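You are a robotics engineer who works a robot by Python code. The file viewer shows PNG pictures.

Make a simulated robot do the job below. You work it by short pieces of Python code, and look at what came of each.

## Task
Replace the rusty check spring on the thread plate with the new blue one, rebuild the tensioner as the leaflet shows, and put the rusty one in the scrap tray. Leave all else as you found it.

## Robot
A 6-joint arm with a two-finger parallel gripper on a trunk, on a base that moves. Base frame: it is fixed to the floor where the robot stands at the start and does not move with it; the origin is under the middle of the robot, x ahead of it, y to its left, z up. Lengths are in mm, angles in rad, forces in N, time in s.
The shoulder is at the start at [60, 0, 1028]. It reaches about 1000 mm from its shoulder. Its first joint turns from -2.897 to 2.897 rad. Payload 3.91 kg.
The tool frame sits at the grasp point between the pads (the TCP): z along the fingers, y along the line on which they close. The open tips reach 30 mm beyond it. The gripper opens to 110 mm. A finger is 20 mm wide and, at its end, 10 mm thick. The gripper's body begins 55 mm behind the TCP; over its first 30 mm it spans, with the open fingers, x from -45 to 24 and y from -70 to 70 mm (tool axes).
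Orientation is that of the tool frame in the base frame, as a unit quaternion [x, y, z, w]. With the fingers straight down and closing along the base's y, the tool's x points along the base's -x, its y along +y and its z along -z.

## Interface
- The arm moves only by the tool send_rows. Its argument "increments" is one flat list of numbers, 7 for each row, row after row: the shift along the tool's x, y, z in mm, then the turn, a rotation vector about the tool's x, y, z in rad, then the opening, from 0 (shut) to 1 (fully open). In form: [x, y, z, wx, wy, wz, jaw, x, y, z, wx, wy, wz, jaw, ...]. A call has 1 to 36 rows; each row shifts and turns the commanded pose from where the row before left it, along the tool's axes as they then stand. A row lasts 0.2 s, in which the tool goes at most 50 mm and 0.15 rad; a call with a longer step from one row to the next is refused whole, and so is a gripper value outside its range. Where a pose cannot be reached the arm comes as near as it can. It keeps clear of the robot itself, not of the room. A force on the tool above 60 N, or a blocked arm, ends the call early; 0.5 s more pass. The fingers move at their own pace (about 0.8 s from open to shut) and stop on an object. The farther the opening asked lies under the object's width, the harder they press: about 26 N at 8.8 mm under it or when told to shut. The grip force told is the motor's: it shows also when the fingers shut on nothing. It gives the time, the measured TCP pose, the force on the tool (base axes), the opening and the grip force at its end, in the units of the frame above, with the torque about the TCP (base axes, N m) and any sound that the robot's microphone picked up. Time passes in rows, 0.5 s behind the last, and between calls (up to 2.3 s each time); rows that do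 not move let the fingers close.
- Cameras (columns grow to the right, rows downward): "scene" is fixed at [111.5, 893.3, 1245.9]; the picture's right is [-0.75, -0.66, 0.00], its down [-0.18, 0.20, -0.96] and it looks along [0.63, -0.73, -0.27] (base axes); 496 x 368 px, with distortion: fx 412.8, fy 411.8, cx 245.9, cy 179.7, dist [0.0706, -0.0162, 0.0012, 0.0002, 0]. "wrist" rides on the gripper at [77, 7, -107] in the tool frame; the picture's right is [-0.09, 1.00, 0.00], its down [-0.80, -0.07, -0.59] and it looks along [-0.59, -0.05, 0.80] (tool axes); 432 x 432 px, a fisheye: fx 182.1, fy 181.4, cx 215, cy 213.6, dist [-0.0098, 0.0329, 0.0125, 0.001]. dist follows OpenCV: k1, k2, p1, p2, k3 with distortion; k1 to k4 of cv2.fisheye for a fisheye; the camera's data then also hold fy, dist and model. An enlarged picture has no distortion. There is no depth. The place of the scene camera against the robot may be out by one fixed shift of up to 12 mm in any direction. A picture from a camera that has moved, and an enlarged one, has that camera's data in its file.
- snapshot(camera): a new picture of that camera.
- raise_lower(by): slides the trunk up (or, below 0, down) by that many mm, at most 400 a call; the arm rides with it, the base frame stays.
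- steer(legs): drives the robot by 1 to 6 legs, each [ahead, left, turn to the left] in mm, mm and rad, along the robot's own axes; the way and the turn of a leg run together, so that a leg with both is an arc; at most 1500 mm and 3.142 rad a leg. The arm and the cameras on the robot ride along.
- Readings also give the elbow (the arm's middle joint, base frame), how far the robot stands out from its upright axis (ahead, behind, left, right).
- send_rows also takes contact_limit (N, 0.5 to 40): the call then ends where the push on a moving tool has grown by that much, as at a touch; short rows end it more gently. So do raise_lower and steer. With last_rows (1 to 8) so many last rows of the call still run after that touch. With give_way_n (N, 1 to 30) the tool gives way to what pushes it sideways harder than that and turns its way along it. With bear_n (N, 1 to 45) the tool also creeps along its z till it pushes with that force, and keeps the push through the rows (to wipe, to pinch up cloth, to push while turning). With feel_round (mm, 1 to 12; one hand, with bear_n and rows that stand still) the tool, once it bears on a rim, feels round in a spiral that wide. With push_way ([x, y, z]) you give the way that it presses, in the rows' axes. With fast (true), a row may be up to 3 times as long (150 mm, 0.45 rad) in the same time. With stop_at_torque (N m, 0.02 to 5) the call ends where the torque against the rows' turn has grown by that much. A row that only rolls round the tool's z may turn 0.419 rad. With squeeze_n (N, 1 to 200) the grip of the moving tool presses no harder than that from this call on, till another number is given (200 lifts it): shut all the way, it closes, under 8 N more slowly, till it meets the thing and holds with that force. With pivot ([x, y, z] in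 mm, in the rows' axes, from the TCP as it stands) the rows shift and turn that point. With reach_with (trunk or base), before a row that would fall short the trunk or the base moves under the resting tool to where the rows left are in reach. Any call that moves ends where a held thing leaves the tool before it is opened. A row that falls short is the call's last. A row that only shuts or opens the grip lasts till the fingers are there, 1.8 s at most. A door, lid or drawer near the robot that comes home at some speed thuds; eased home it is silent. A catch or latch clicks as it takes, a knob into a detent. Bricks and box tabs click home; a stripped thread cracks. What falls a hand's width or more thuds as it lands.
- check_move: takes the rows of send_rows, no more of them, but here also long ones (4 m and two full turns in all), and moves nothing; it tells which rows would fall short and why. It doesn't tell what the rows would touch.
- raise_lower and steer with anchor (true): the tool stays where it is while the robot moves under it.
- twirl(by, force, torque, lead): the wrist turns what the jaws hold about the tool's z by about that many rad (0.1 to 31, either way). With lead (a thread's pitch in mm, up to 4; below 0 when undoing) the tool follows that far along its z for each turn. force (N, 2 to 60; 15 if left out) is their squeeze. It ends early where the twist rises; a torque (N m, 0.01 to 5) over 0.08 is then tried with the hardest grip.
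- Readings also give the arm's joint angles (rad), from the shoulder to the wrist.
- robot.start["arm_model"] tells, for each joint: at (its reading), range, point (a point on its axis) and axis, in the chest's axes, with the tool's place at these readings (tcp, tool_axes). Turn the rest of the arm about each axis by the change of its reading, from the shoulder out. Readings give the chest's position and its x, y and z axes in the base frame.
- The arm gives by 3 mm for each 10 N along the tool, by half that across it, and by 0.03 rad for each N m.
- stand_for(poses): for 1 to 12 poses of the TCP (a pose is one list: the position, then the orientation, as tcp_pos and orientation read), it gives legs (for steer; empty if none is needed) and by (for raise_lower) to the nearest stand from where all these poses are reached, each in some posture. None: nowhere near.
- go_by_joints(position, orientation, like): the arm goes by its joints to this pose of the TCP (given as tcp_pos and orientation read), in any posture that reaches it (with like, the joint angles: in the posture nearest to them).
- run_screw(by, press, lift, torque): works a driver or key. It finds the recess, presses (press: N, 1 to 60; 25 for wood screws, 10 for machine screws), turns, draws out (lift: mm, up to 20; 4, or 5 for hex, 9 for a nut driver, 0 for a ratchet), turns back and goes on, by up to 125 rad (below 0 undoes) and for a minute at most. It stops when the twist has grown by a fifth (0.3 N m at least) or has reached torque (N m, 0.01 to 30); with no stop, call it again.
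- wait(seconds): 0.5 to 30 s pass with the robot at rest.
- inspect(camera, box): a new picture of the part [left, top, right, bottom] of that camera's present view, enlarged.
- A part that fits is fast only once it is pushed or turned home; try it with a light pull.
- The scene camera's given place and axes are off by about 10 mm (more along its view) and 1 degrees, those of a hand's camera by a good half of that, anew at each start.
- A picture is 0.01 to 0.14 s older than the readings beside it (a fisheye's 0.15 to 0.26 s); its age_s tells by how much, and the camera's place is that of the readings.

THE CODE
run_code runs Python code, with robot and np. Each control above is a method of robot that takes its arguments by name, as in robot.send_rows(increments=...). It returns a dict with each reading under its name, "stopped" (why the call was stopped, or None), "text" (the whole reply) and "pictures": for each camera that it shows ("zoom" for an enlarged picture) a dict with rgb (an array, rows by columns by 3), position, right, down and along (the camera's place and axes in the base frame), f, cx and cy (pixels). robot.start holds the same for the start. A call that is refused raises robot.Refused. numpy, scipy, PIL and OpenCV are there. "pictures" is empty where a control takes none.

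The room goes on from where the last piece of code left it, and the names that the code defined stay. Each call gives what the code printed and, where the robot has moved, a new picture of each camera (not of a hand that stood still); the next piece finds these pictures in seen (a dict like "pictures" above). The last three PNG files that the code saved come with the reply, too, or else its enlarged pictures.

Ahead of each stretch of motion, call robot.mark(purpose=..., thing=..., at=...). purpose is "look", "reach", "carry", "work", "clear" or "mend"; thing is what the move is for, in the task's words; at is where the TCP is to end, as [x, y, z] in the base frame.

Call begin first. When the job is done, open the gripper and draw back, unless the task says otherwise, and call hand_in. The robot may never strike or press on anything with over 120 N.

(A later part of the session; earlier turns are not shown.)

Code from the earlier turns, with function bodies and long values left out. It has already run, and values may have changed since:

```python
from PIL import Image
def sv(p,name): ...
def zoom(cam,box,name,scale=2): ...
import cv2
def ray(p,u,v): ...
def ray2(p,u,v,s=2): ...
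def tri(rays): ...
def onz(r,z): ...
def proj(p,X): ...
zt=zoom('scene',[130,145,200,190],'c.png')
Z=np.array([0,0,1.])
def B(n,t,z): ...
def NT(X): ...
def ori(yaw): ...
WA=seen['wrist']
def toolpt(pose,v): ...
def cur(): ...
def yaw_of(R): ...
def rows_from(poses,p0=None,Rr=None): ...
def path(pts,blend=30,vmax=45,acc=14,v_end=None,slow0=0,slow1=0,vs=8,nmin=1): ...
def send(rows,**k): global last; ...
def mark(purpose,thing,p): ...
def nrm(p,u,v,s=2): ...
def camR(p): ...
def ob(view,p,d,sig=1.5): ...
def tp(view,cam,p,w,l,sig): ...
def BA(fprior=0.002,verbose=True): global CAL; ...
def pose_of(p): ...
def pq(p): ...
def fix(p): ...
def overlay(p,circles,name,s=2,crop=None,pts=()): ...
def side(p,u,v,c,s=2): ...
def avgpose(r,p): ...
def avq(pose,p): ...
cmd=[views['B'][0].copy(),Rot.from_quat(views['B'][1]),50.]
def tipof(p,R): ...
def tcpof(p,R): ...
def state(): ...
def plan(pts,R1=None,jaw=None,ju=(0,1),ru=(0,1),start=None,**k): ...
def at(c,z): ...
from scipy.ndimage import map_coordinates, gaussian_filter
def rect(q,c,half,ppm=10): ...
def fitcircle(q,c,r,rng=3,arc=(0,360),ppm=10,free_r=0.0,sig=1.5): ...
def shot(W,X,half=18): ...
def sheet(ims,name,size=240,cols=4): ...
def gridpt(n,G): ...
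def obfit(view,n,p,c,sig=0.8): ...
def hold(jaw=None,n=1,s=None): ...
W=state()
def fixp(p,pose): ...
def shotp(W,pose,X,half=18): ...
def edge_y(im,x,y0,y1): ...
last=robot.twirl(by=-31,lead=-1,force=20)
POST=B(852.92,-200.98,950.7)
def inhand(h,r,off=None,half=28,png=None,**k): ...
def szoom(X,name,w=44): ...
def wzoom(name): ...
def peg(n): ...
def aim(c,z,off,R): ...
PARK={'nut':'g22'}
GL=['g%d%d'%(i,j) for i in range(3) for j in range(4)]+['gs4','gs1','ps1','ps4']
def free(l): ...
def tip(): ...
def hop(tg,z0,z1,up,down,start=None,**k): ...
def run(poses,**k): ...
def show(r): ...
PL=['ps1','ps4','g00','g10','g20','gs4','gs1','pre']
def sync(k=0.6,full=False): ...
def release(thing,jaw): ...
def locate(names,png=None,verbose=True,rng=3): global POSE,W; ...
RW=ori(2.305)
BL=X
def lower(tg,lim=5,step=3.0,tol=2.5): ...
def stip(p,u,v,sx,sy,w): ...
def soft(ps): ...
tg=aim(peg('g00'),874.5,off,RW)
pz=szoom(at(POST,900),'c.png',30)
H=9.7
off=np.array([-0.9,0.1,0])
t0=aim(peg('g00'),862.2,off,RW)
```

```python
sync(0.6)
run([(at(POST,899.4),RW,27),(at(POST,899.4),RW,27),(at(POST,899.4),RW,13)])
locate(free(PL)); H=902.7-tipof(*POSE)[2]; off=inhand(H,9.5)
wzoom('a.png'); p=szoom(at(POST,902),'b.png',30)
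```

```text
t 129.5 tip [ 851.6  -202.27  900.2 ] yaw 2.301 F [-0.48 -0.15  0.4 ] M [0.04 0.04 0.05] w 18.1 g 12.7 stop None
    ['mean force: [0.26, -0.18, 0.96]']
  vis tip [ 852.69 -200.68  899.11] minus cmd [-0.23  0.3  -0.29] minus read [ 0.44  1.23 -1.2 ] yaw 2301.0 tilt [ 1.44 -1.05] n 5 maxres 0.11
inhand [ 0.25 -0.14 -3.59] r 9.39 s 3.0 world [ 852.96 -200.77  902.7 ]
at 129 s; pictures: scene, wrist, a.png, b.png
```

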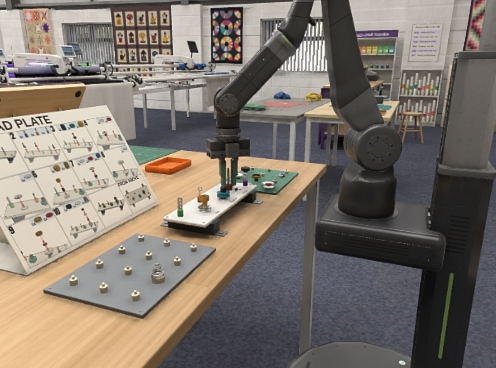

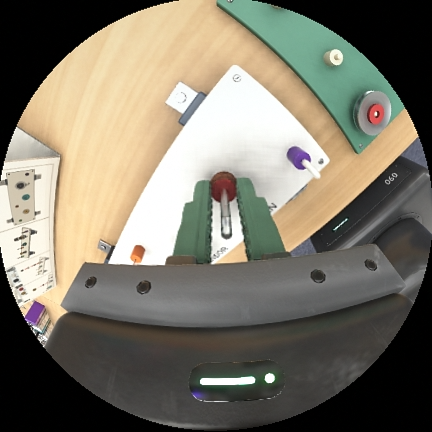

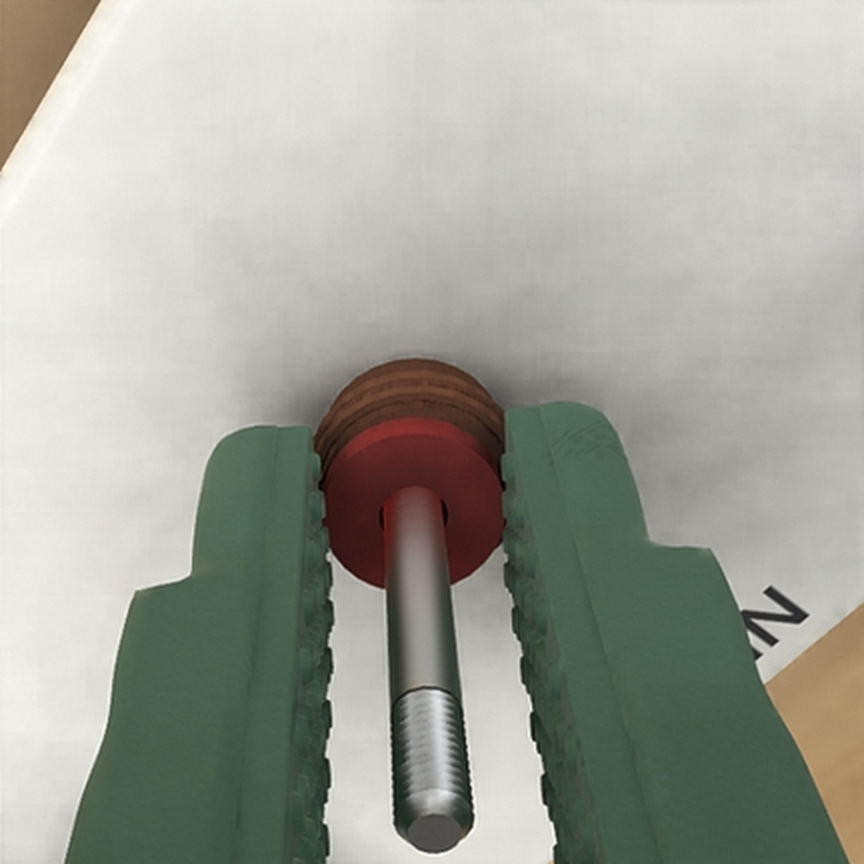

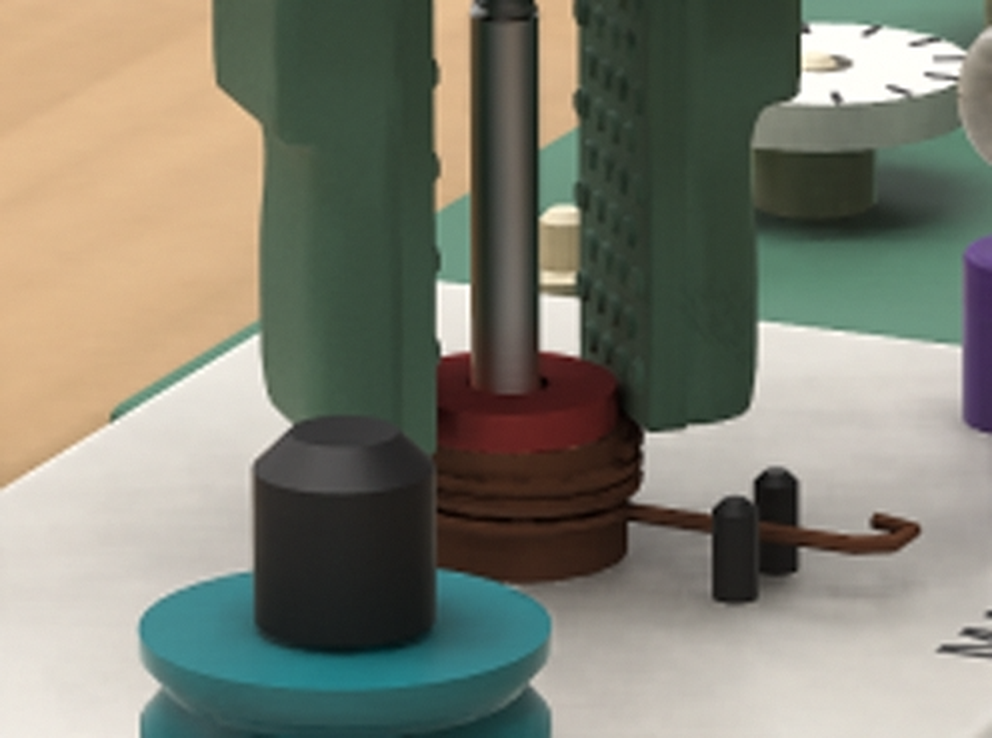

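```python
tg=aim(peg('g01'),877.5,off,RW)
mark('carry','lower felt washer',at(tg,897.5))
run(soft(hop(tg,957,900,60,50,slow0=52,vs=8,slow1=4)))
PARK['felt']='g01'
locate(free(GL)); IMS=[]; off=inhand(H,9.5); o2=inhand(H,3.58); print('peg',NT(peg('g01')))
wzoom('a.png')
assert np.linalg.norm((off-o2)[:2])<.4 and np.linalg.norm(off[:2])<1.5 and last['grip_width']>17
sync(0.6)
lower(aim(peg('g01'),867.0,off,RW))
locate(free(GL)); inhand(H,9.5)
p=szoom(peg('g01')+3*Z,'b.png'); pz=szoom(at(POST,900),'c.png',30)
```

```text
t 133.7 tip [ 781.42 -411.46  879.  ] yaw 2.301 F [-0.57  1.37 -0.6 ] M [ 0.04  0.04 -0.04] w 18.1 g 12.7 stop None
  vis tip [ 781.68 -410.65  878.06] minus cmd [-0.58  0.22  0.56] minus read [-0.61 -0.07 -0.66] yaw 2302.6 tilt [-0.29 -0.73] n 7 maxres 0.34
inhand [ 0.35 -0.16 -3.59] r 9.46 s 3.2 world [ 782.04 -410.8   881.65]
inhand [ 0.38 -0.18 -3.59] r 3.55 s 3.3 world [ 782.07 -410.81  881.65]
peg [ 782.54 -410.96  872.96]
t 135.6 tip [ 782.49 -411.42  868.  ] yaw 2.301 F [-0.45  1.12  1.7 ] M [-0.03 -0.04  0.01] w 18.1 g 13.0 stop stopped in row 5: the force on the tool changed by as much as was asked; the commanded pose now lies on the row's line, as far along as the tool got
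    ["stopped in row 5: the force on the tool changed by as much as was asked; the commanded pose now lies on the row's line, as far along as the tool got"]
  vis tip [ 781.88 -411.58  867.29] minus cmd [-0.31 -0.77  0.29] minus read [-0.79 -0.29 -0.75] yaw 2302.4 tilt [-1.79  0.  ] n 6 maxres 0.11
inhand [ 0.35 -0.17 -3.59] r 9.46 s 3.2 world [ 782.24 -411.72  870.88]
at 136 s; pictures: scene, wrist, a.png, b.png, c.png
```

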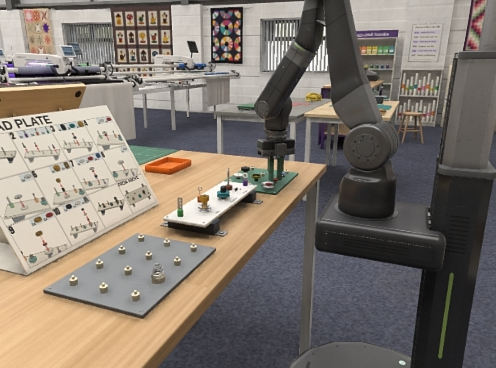

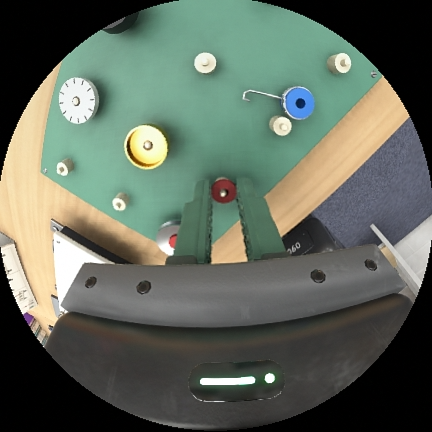

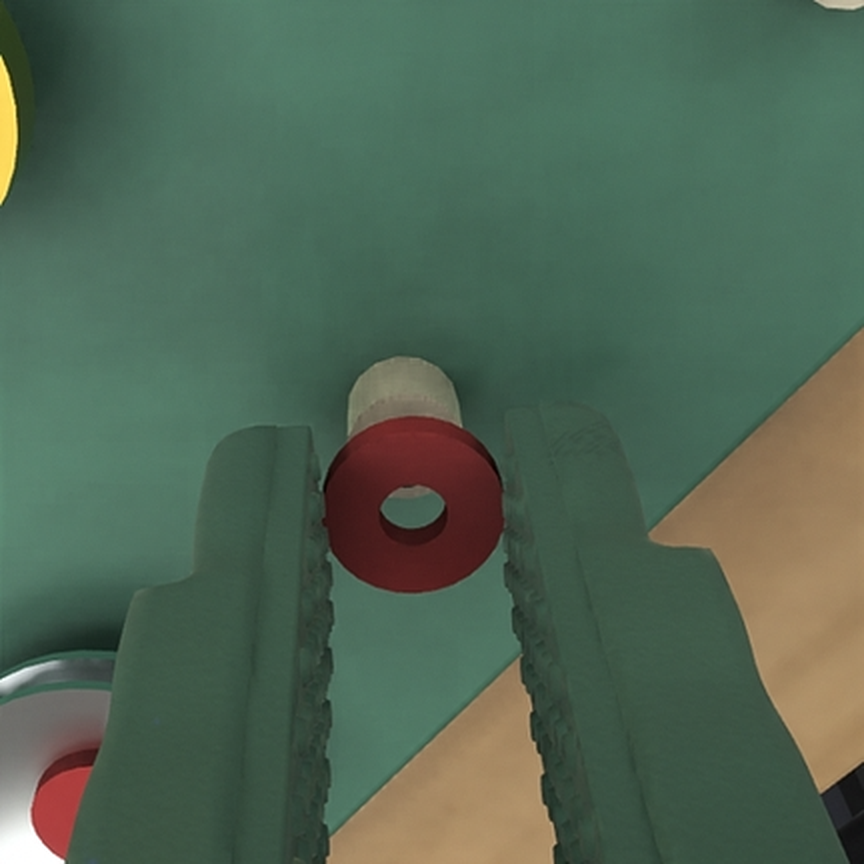

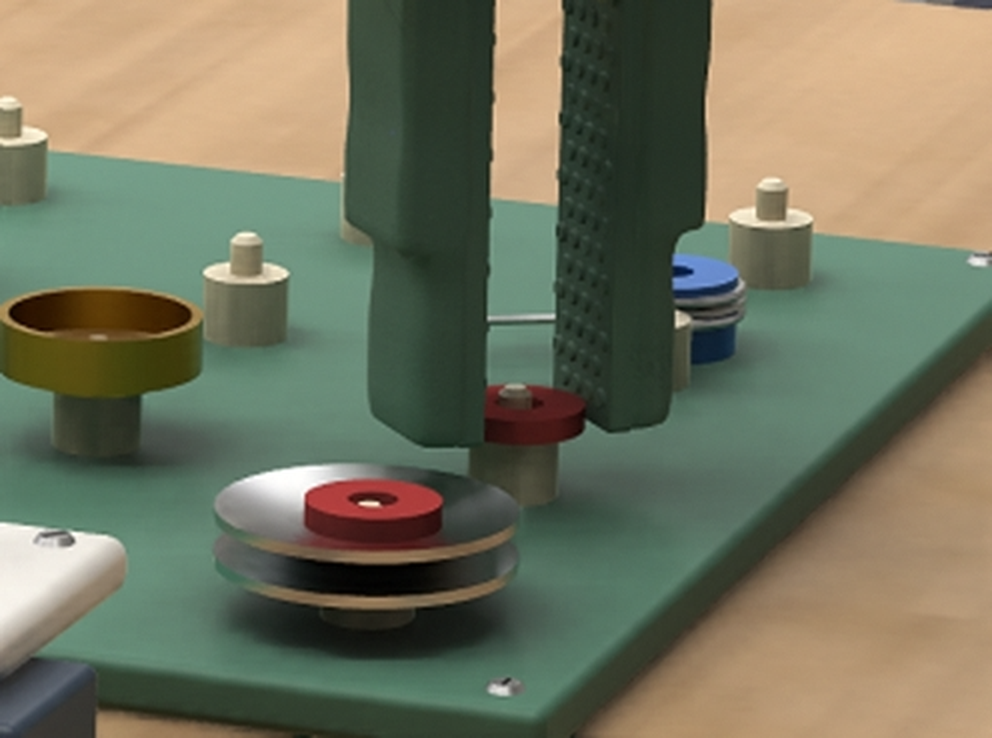

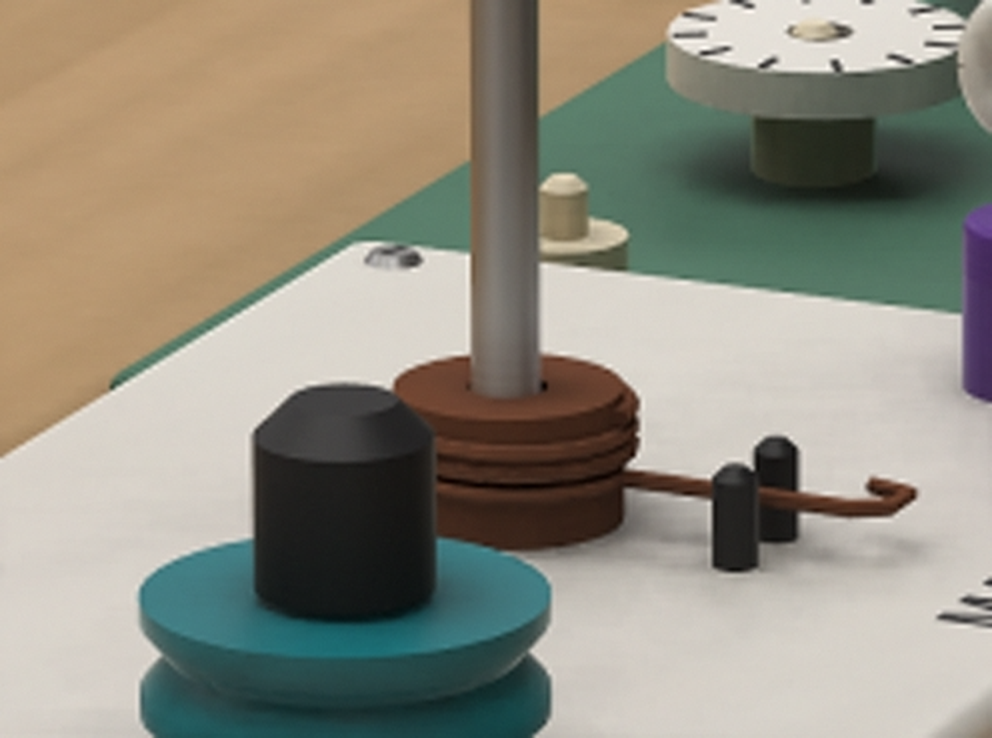

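```python
pb=shotp(W,POSE,BL+B(14,6,-4),48); qb=fixp(pb,POSE)
c,rr,s,im=fitcircle(qb,at(BL,869.1),3.55); print('blue',NT(c),rr,s); BL=c
Image.fromarray(rect(qb,at(BL,862.5),42)).save('c.png')
def spin(ps,y0,y1,i0,i1):
    n=i1-i0; w=np.ones(n); w[0]=w[-1]=.5; u=np.r_[np.zeros(i0),np.cumsum(w)/w.sum(),np.ones(len(ps)-i1)]
    if abs(y1-y0)/w.sum()>.148: return None
    return [(p,ori(y0+(y1-y0)*x),j) for (p,_,j),x in zip(ps,u)]
def hopspin(tg,z0,z1,up,down,y0,y1,za,zb_,**k):
    """turn while the tips are above za (start) and zb_ (end)"""
    for n in range(8,35):
        ps=hop(tg,z0,z1,up,down,nmin=n,**k); z=np.array([p[0][2] for p in ps])
        i0=int(np.argmax(z>za))+1; i1=int(np.nonzero(z>zb_)[0][-1])+1
        o=spin(ps,y0,y1,i0,i1)
        if o: return o
def chk(ps): print(len(ps),robot.check_move(increments=rows_from([(tcpof(p,R),R,j) for p,R,j in ps],cmd[0],cmd[1]))['text'])
sync(0.6)
release('lower felt washer',34)
ps=soft(hopspin(at(POST,890.5),890,956,50,45,2.305,0.35,868,900,slow1=4)); chk(ps)
mark('reach','rusty check spring',at(POST,920.5))
run(ps)
locate(free(PL))
wzoom('a.png'); p=szoom(at(POST,905),'b.png')
```

```text
blue [ 784.44 -495.19  869.1 ] 3.5081702225971023 6.056756999618619
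t 136.4 tip [ 781.95 -409.51  867.3 ] yaw 2.301 F [-0.1  -0.28  0.2 ] M [ 0.01  0.02 -0.02] w 33.9 g 0.0 stop None
    ['mean force: [0.08, -0.32, 0.52]']
21 every row is in reach
t 141.3 tip [ 851.99 -201.84  892.3 ] yaw 0.348 F [-0.5   0.07  0.6 ] M [-0.01  0.01  0.02] w 33.9 g 0.1 stop None
  vis tip [ 852.67 -200.82  891.01] minus cmd [-0.25  0.16  0.51] minus read [ 0.84  1.37 -1.15] yaw 347.4 tilt [-3.15 -6.4 ] n 7 maxres 0.21
at 141 s; pictures: scene, wrist, c.png, a.png, b.png
```

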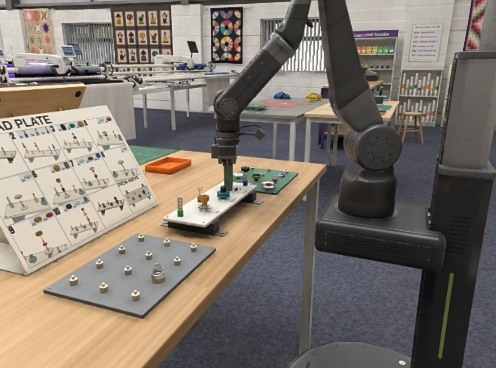

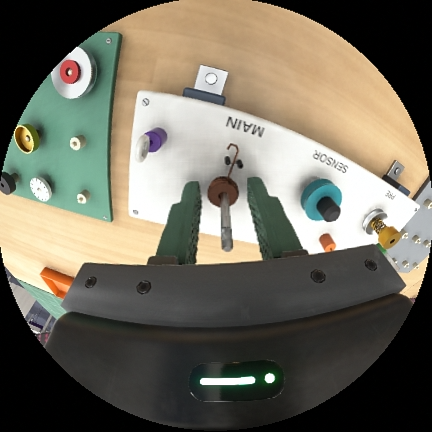

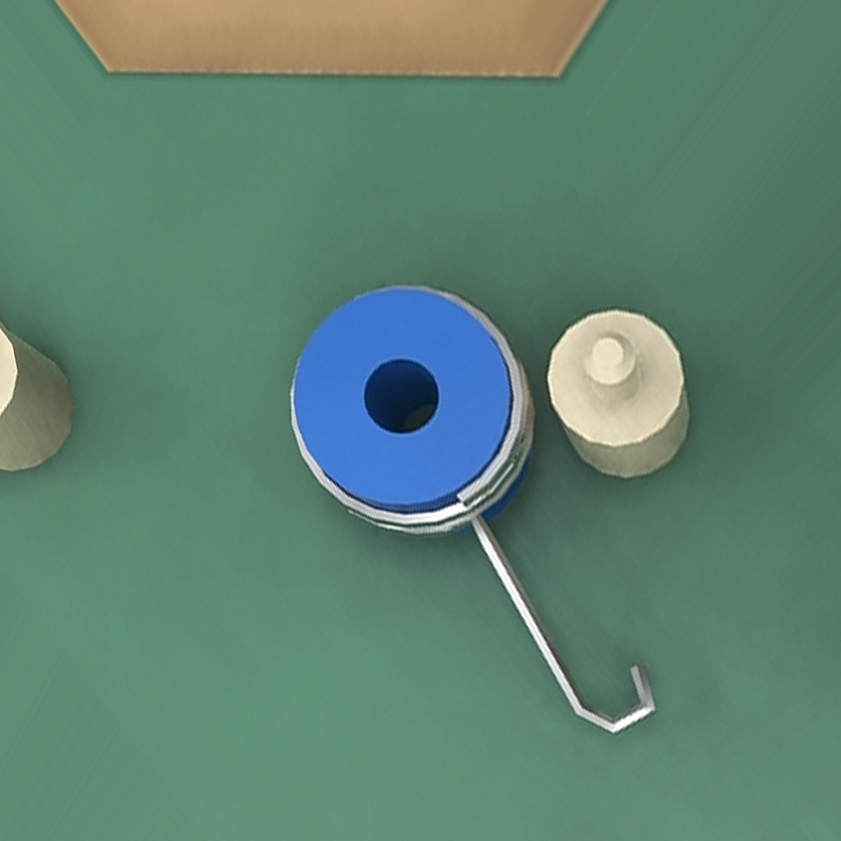

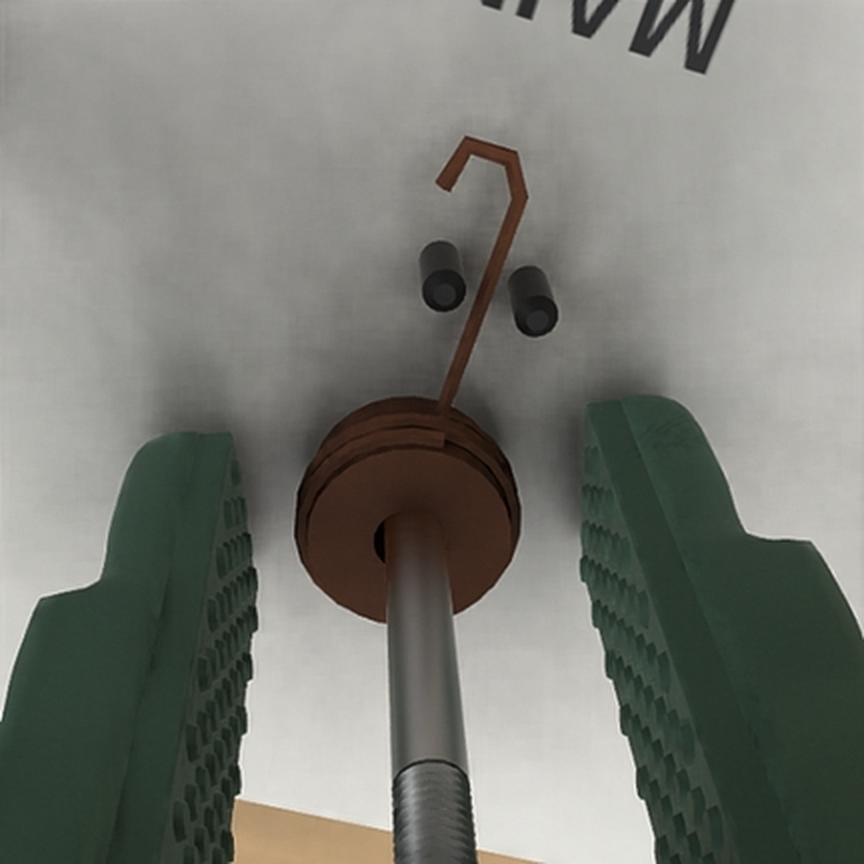

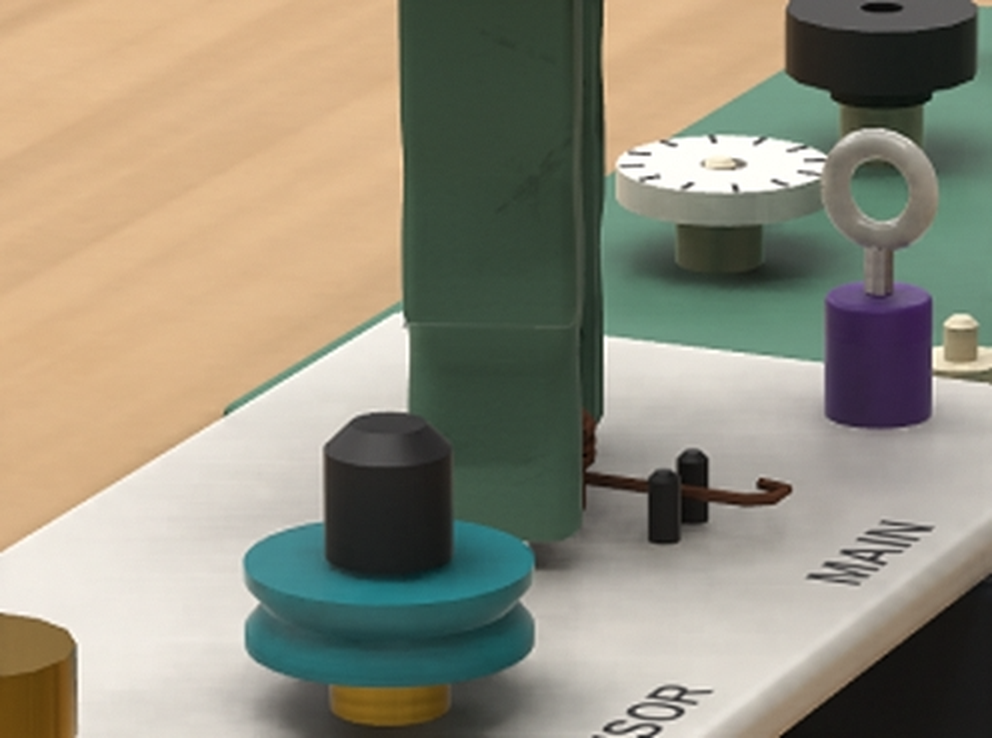

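```python
q=fix(zt)
bot=[onz(ray2(q,u,v),851) for u,v in [(213,432),(572,475),(871,342)]]; print([NT(b) for b in bot])
print(side(zt,570,385,bot[1]))
rim=[onz(ray2(q,u,v),873) for u,v in [(205,340),(570,387),(872,254),(528,217)]]; print([NT(b) for b in rim]); TR=np.mean(rim,0); print(NT(TR))
qa=fixp(WA,CAL['V']['A']); print([NT(onz(ray(qa,u,v),873)) for u,v in [(232,238),(283,234)]])
sync(0.6)
s0=(at(POST,890.5),ori(.35),13)
tg=at(TR+B(-8,10,0),868)
PS=hopspin(tg,962,895,80,70,0.35,-0.6,962,885,start=s0,slow0=60,vs=9,slow1=4); chk(PS)
```

```text
[array([1256.19, -383.29,  851.  ]), array([1153.02, -383.86,  851.  ]), array([1150.16, -529.35,  851.  ])]
(0.5, 873.7)
[array([1260.74, -388.66,  873.  ]), array([1152.98, -384.61,  873.  ]), array([1153.44, -537.17,  873.  ]), array([1260.07, -538.26,  873.  ])]
[1206.81 -462.18  873.  ]
[array([1131.54, -535.54,  873.  ]), array([1133.09, -395.18,  873.  ])]
23 every row is in reach
at 141 s; pictures: scene, wrist
```

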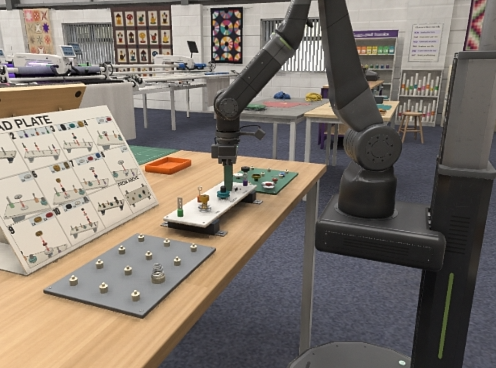

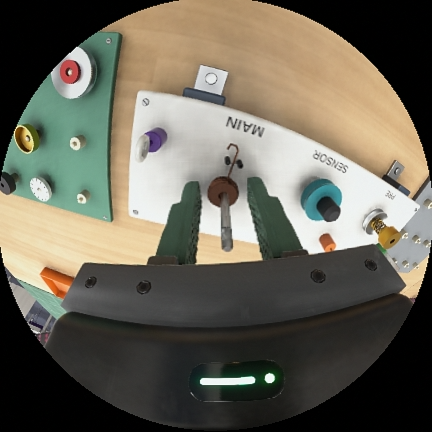

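```python
run([(at(POST,890.5),ori(.35),13)]*2)
tg=at(TR+B(0,-6,0),868)
PS=hopspin(tg,962,895,80,70,0.35,-0.6,962,885,slow0=60,vs=9,slow1=4); chk(PS)
assert 18<last['grip_width']<25
mark('carry','rusty check spring',at(tg,888))
run(PS)
wzoom('a.png'); p=szoom(at(TR,875),'b.png',64); szoom(at(POST,915),'c.png');
```

```text
t 142.3 tip [ 852.53 -201.27  892.4 ] yaw 0.351 F [-0.26 -0.12  0.4 ] M [ 0.02 -0.02 -0.04] w 20.5 g 21.3 stop None
23 every row is in reach
t 148.1 tip [1202.49 -468.31  870.5 ] yaw -0.600 F [-0.96 -0.29  0.2 ] M [-0.   -0.01  0.02] w 20.5 g 20.4 stop None
at 148 s; pictures: scene, wrist, a.png, b.png, c.png
```

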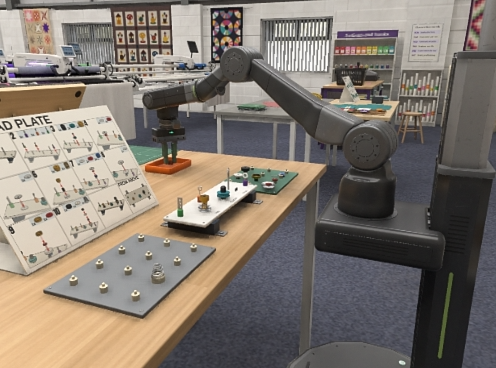

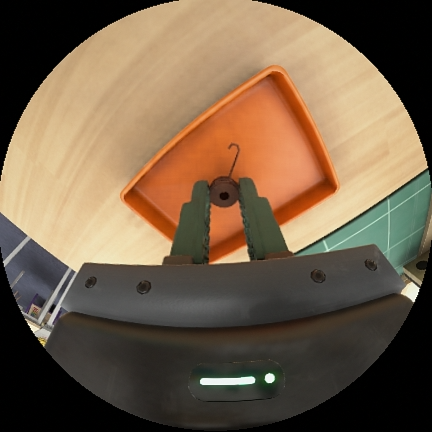

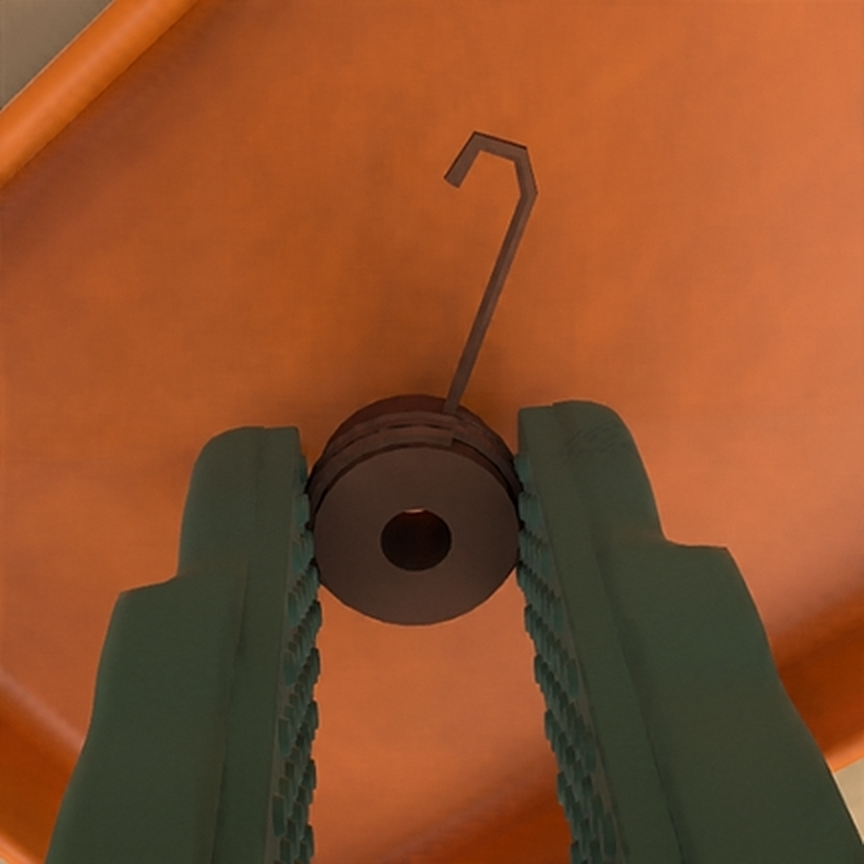

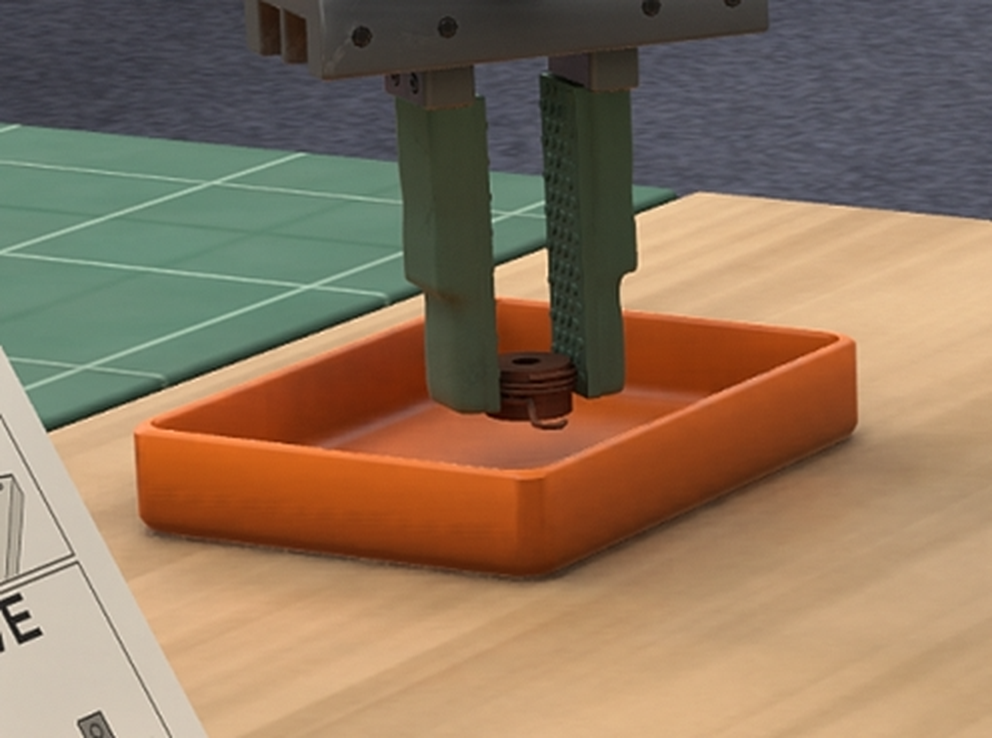

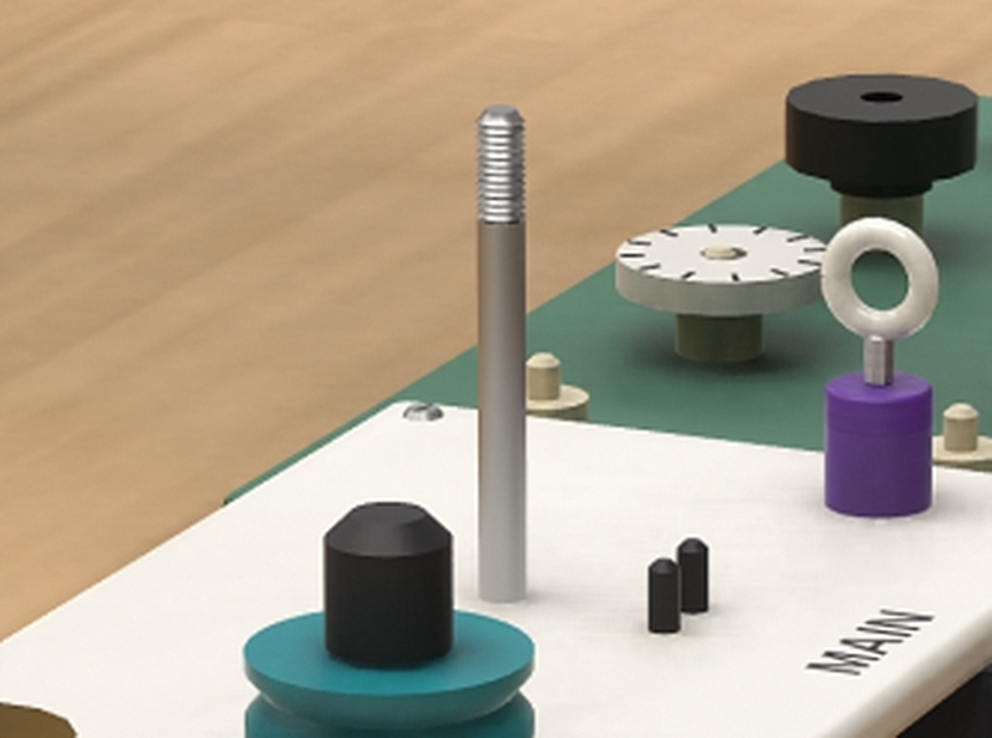

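```python
zr=last['tcp_pos'][2]; z0=tip()[2]
r=lower(at(tip(),856.5),lim=3,step=3.5)
if r['stopped']: cmd[0][2]=max(cmd[0][2],z0+30+(r['tcp_pos'][2]-zr))
release('rusty check spring',34)
YB=np.radians(-110); RBL=ori(YB)
tg=aim(BL,878,[2.3,0],RBL)
ps=soft(hopspin(tg,895,895,50,50,-0.6,YB,878,880,slow1=0)); chk(ps)
mark('reach','new blue check spring',at(tg,891))
run(ps)
locate(free(GL)+['gs2'],rng=4)
wzoom('a.png'); p=szoom(at(TR,875),'b.png',64); szoom(at(BL,870),'c.png');
```

```text
t 149.2 tip [1202.66 -466.63  857.3 ] yaw -0.600 F [-0.63  0.01  0.4 ] M [-0.01 -0.02  0.02] w 20.5 g 20.7 stop None
t 150.0 tip [1204.94 -467.05  857.5 ] yaw -0.600 F [-0.2  -0.25  0.3 ] M [0.02 0.   0.  ] w 34.8 g 0.0 stop None
    ['mean force: [-0.34, -0.18, -0.22]']
18 every row is in reach
t 154.5 tip [ 783.15 -496.41  879.7 ] yaw -1.919 F [ 0.59 -0.42 -0.2 ] M [ 0.02 -0.01 -0.04] w 34.8 g 0.0 stop None
  vis tip [ 784.16 -497.57  878.65] minus cmd [ 0.51 -0.22  0.65] minus read [ 0.35 -1.42 -0.92] yaw -1919.1 tilt [ 2.17 -2.3 ] n 6 maxres 0.14
at 155 s; pictures: scene, wrist, a.png, b.png, c.png
```

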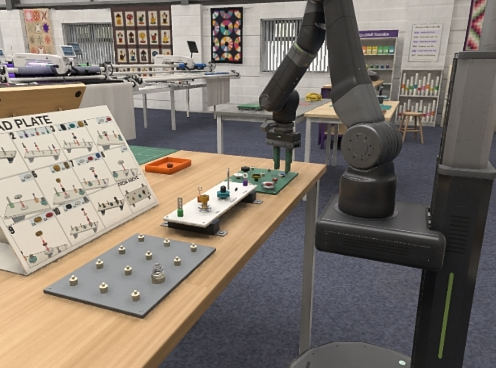

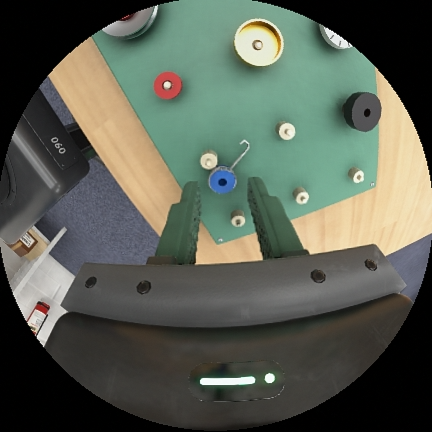

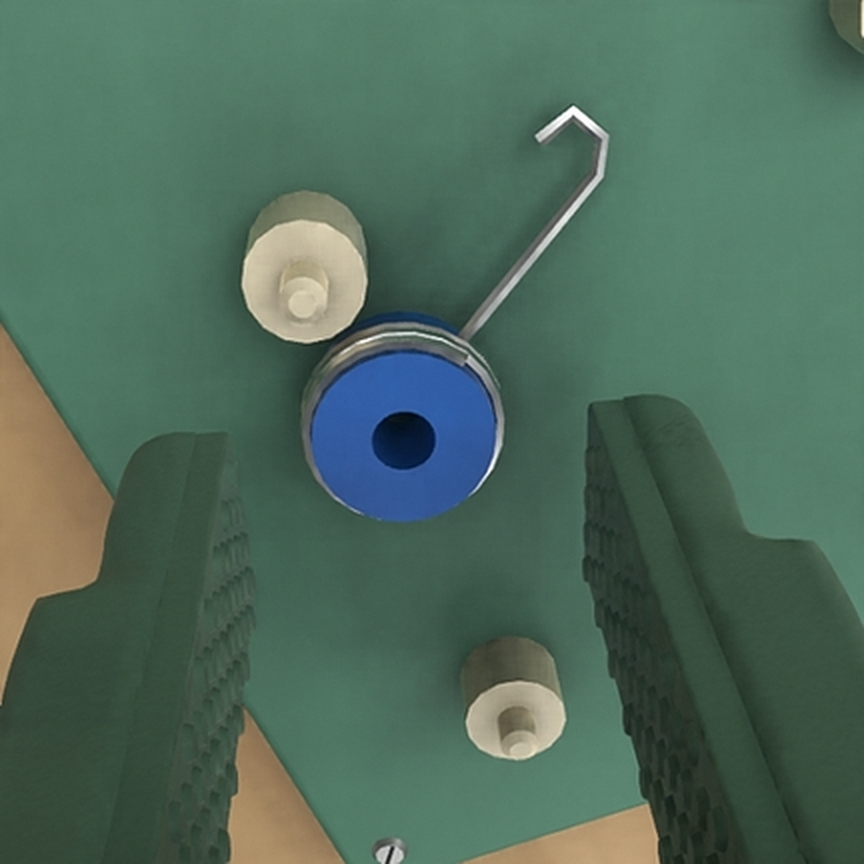

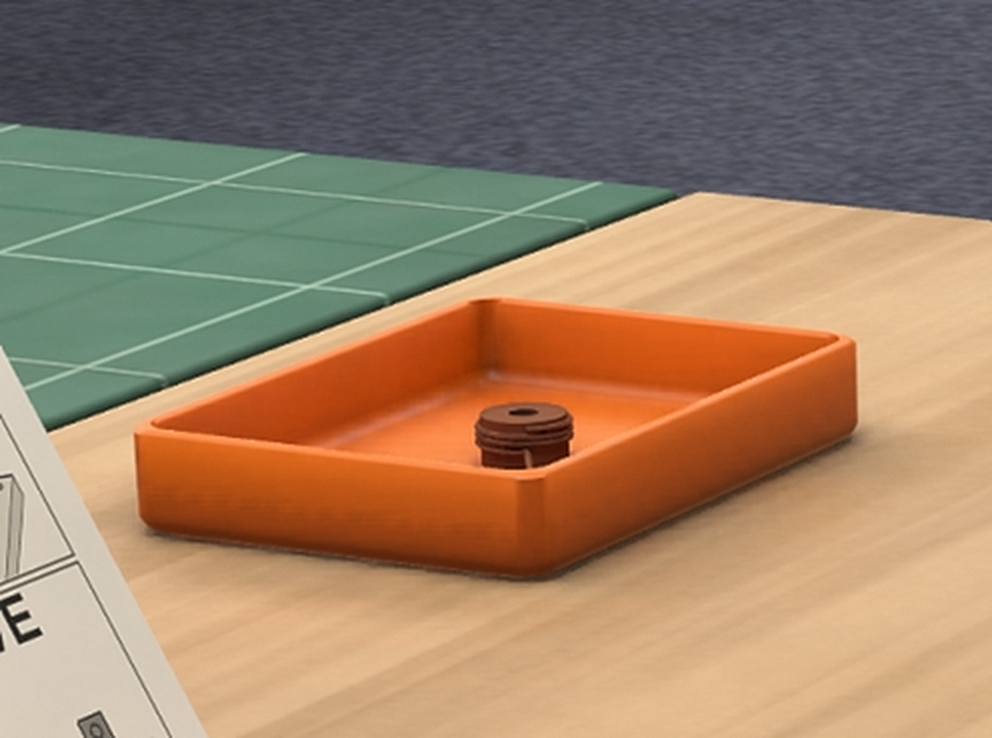

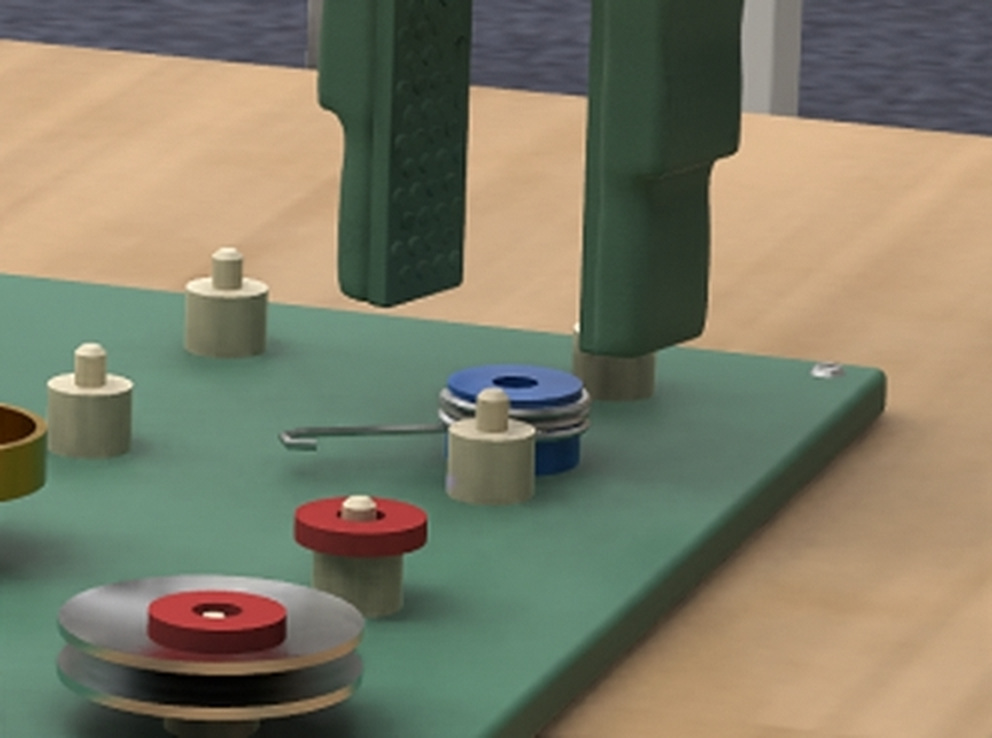

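```python
o=inhand(869.1-tipof(*POSE)[2],3.53,off=[2.3,0])
sync(0.6)
tg=aim(BL,860.3,[2.0,0],RBL)
run(plan([tg],vmax=8,acc=5)+[(tg,RBL,34),(tg,RBL,11)])
locate(free(GL)+['gs2']); H=869.1-tipof(*POSE)[2]; IMS=[]; off=inhand(H,3.53,off=[2,0])
def armdir(H,off,a0,png=None):
    c=tipof(*POSE)+POSE[1].apply([off[0],off[1],0])+(H-6.6)*Z
    d=B(np.cos(a0),np.sin(a0),0); p=shotp(W,POSE,c+18*d,40); im=rect(fixp(p,POSE),c,42); g=gaussian_filter(im.astype(float),(1,1,0)); out=[]
    for r_ in (16,20,28,31):
        a=a0+np.arange(-45,46)/10/r_; y=(42+r_*np.cos(a))*10; x=(42+r_*np.sin(a))*10
        v=np.stack([map_coordinates(g[...,k],[y,x],order=1) for k in range(3)],1); e=np.linalg.norm(v-np.median(v,0),axis=1)
        k=np.convolve(np.minimum(e,30),np.ones(15),'same').argmax(); out.append(np.degrees(a[k])); cv2.circle(im,(int(x[k]),int(y[k])),3,(255,0,0),-1)
    print('arm',np.array(out))
    if png: Image.fromarray(im).save(png)
    return np.radians(np.median(out))
AD=armdir(H,off,np.radians(28.8),'c.png')
wzoom('a.png'); szoom(at(BL,870),'b.png');
```

```text
inhand [ 2.38 -0.64  9.55] r 3.51 s 5.5 world [ 784.39 -495.14  869.1 ]
t 156.3 tip [ 784.44 -497.13  862.2 ] yaw -1.919 F [ 0.17 -1.02  0.9 ] M [-0.03 -0.02  0.  ] w 21.9 g 26.0 stop None
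    ['mean force: [-0.2, -0.39, 0.4]']
  vis tip [ 784.73 -497.77  860.02] minus cmd [ 0.97 -0.69 -0.28] minus read [ 0.72 -1.53 -2.07] yaw -1919.0 tilt [ 1.61 -2.11] n 6 maxres 0.17
inhand [ 2.64 -0.03 -9.08] r 3.53 s 5.3 world [ 785.59 -495.26  869.1 ]
arm [30.59 29.95 32.89 33.24]
at 156 s; pictures: scene, wrist, c.png, a.png, b.png
```

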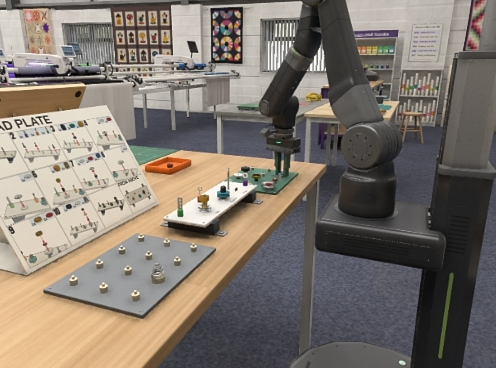

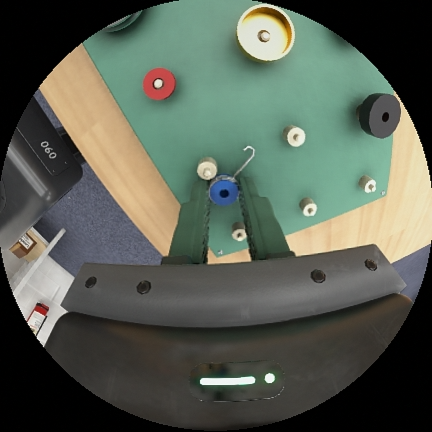

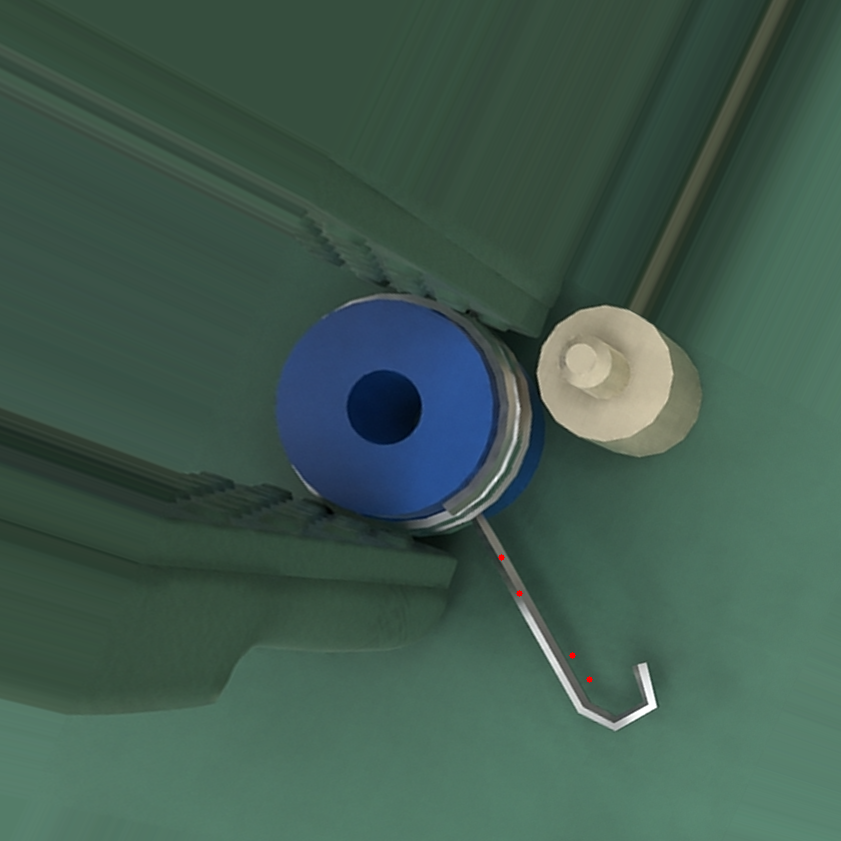

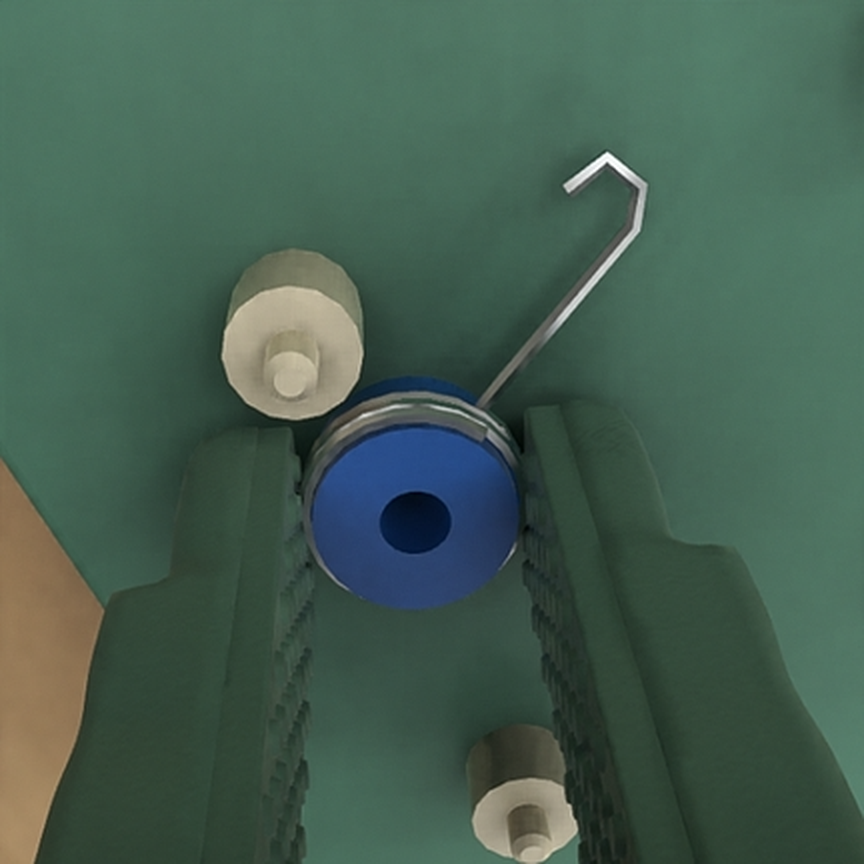

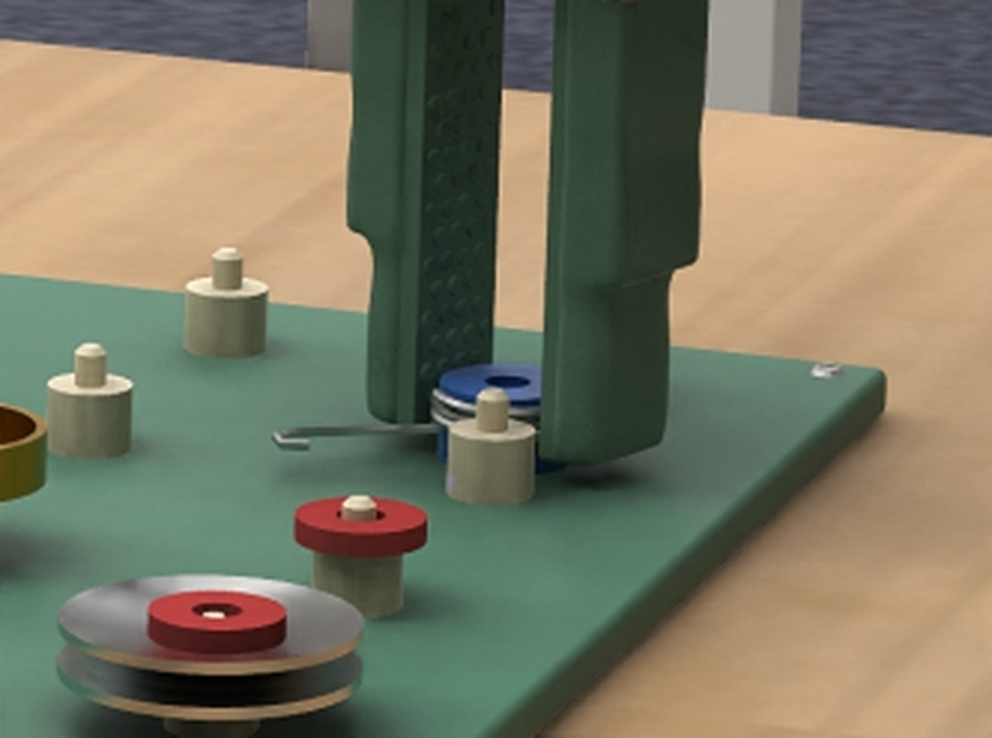

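```python
YP=0.697; RP=ori(YP)
sync(0.5)
tg=aim(POST,957.3,off,RP)
ps=soft(hopspin(tg,895,966,70,45,YB,YP,888,960,slow0=8,vs=7,slow1=3)); chk(ps)
mark('carry','new blue check spring',at(tg,920))
run(ps)
PL=['ps1','ps4','g00','g10','g20','gs4','gs1','pre','ps2','g01']
locate(free(PL)); IMS=[]; off=inhand(H,3.53,off=[2,0]); inhand(H,10.25,off=[2,0]); print('post',NT(POST))
armdir(H,off,np.radians(179.3),'c.png')
wzoom('a.png'); p=szoom(at(POST,950),'b.png')
```

```text
28 every row is in reach
t 162.9 tip [ 855.   -200.38  958.9 ] yaw 0.698 F [-0.02  0.54 -0.4 ] M [-0.02 -0.02  0.  ] w 21.9 g 26.0 stop None
  vis tip [ 854.67 -199.24  956.86] minus cmd [-0.25  0.03 -0.44] minus read [-0.63  1.49 -2.09] yaw 694.3 tilt [-3.74 -6.09] n 8 maxres 0.21
inhand [ 2.7  -0.05 -9.07] r 3.54 s 4.0 world [ 852.67 -200.94  965.94]
inhand [ 2.72 -0.08 -9.07] r 10.22 s 4.3 world [ 852.67 -200.98  965.94]
post [ 852.92 -200.98  950.7 ]
arm [178.94 179.01 179.1  179.12]
at 163 s; pictures: scene, wrist, c.png, a.png, b.png
```

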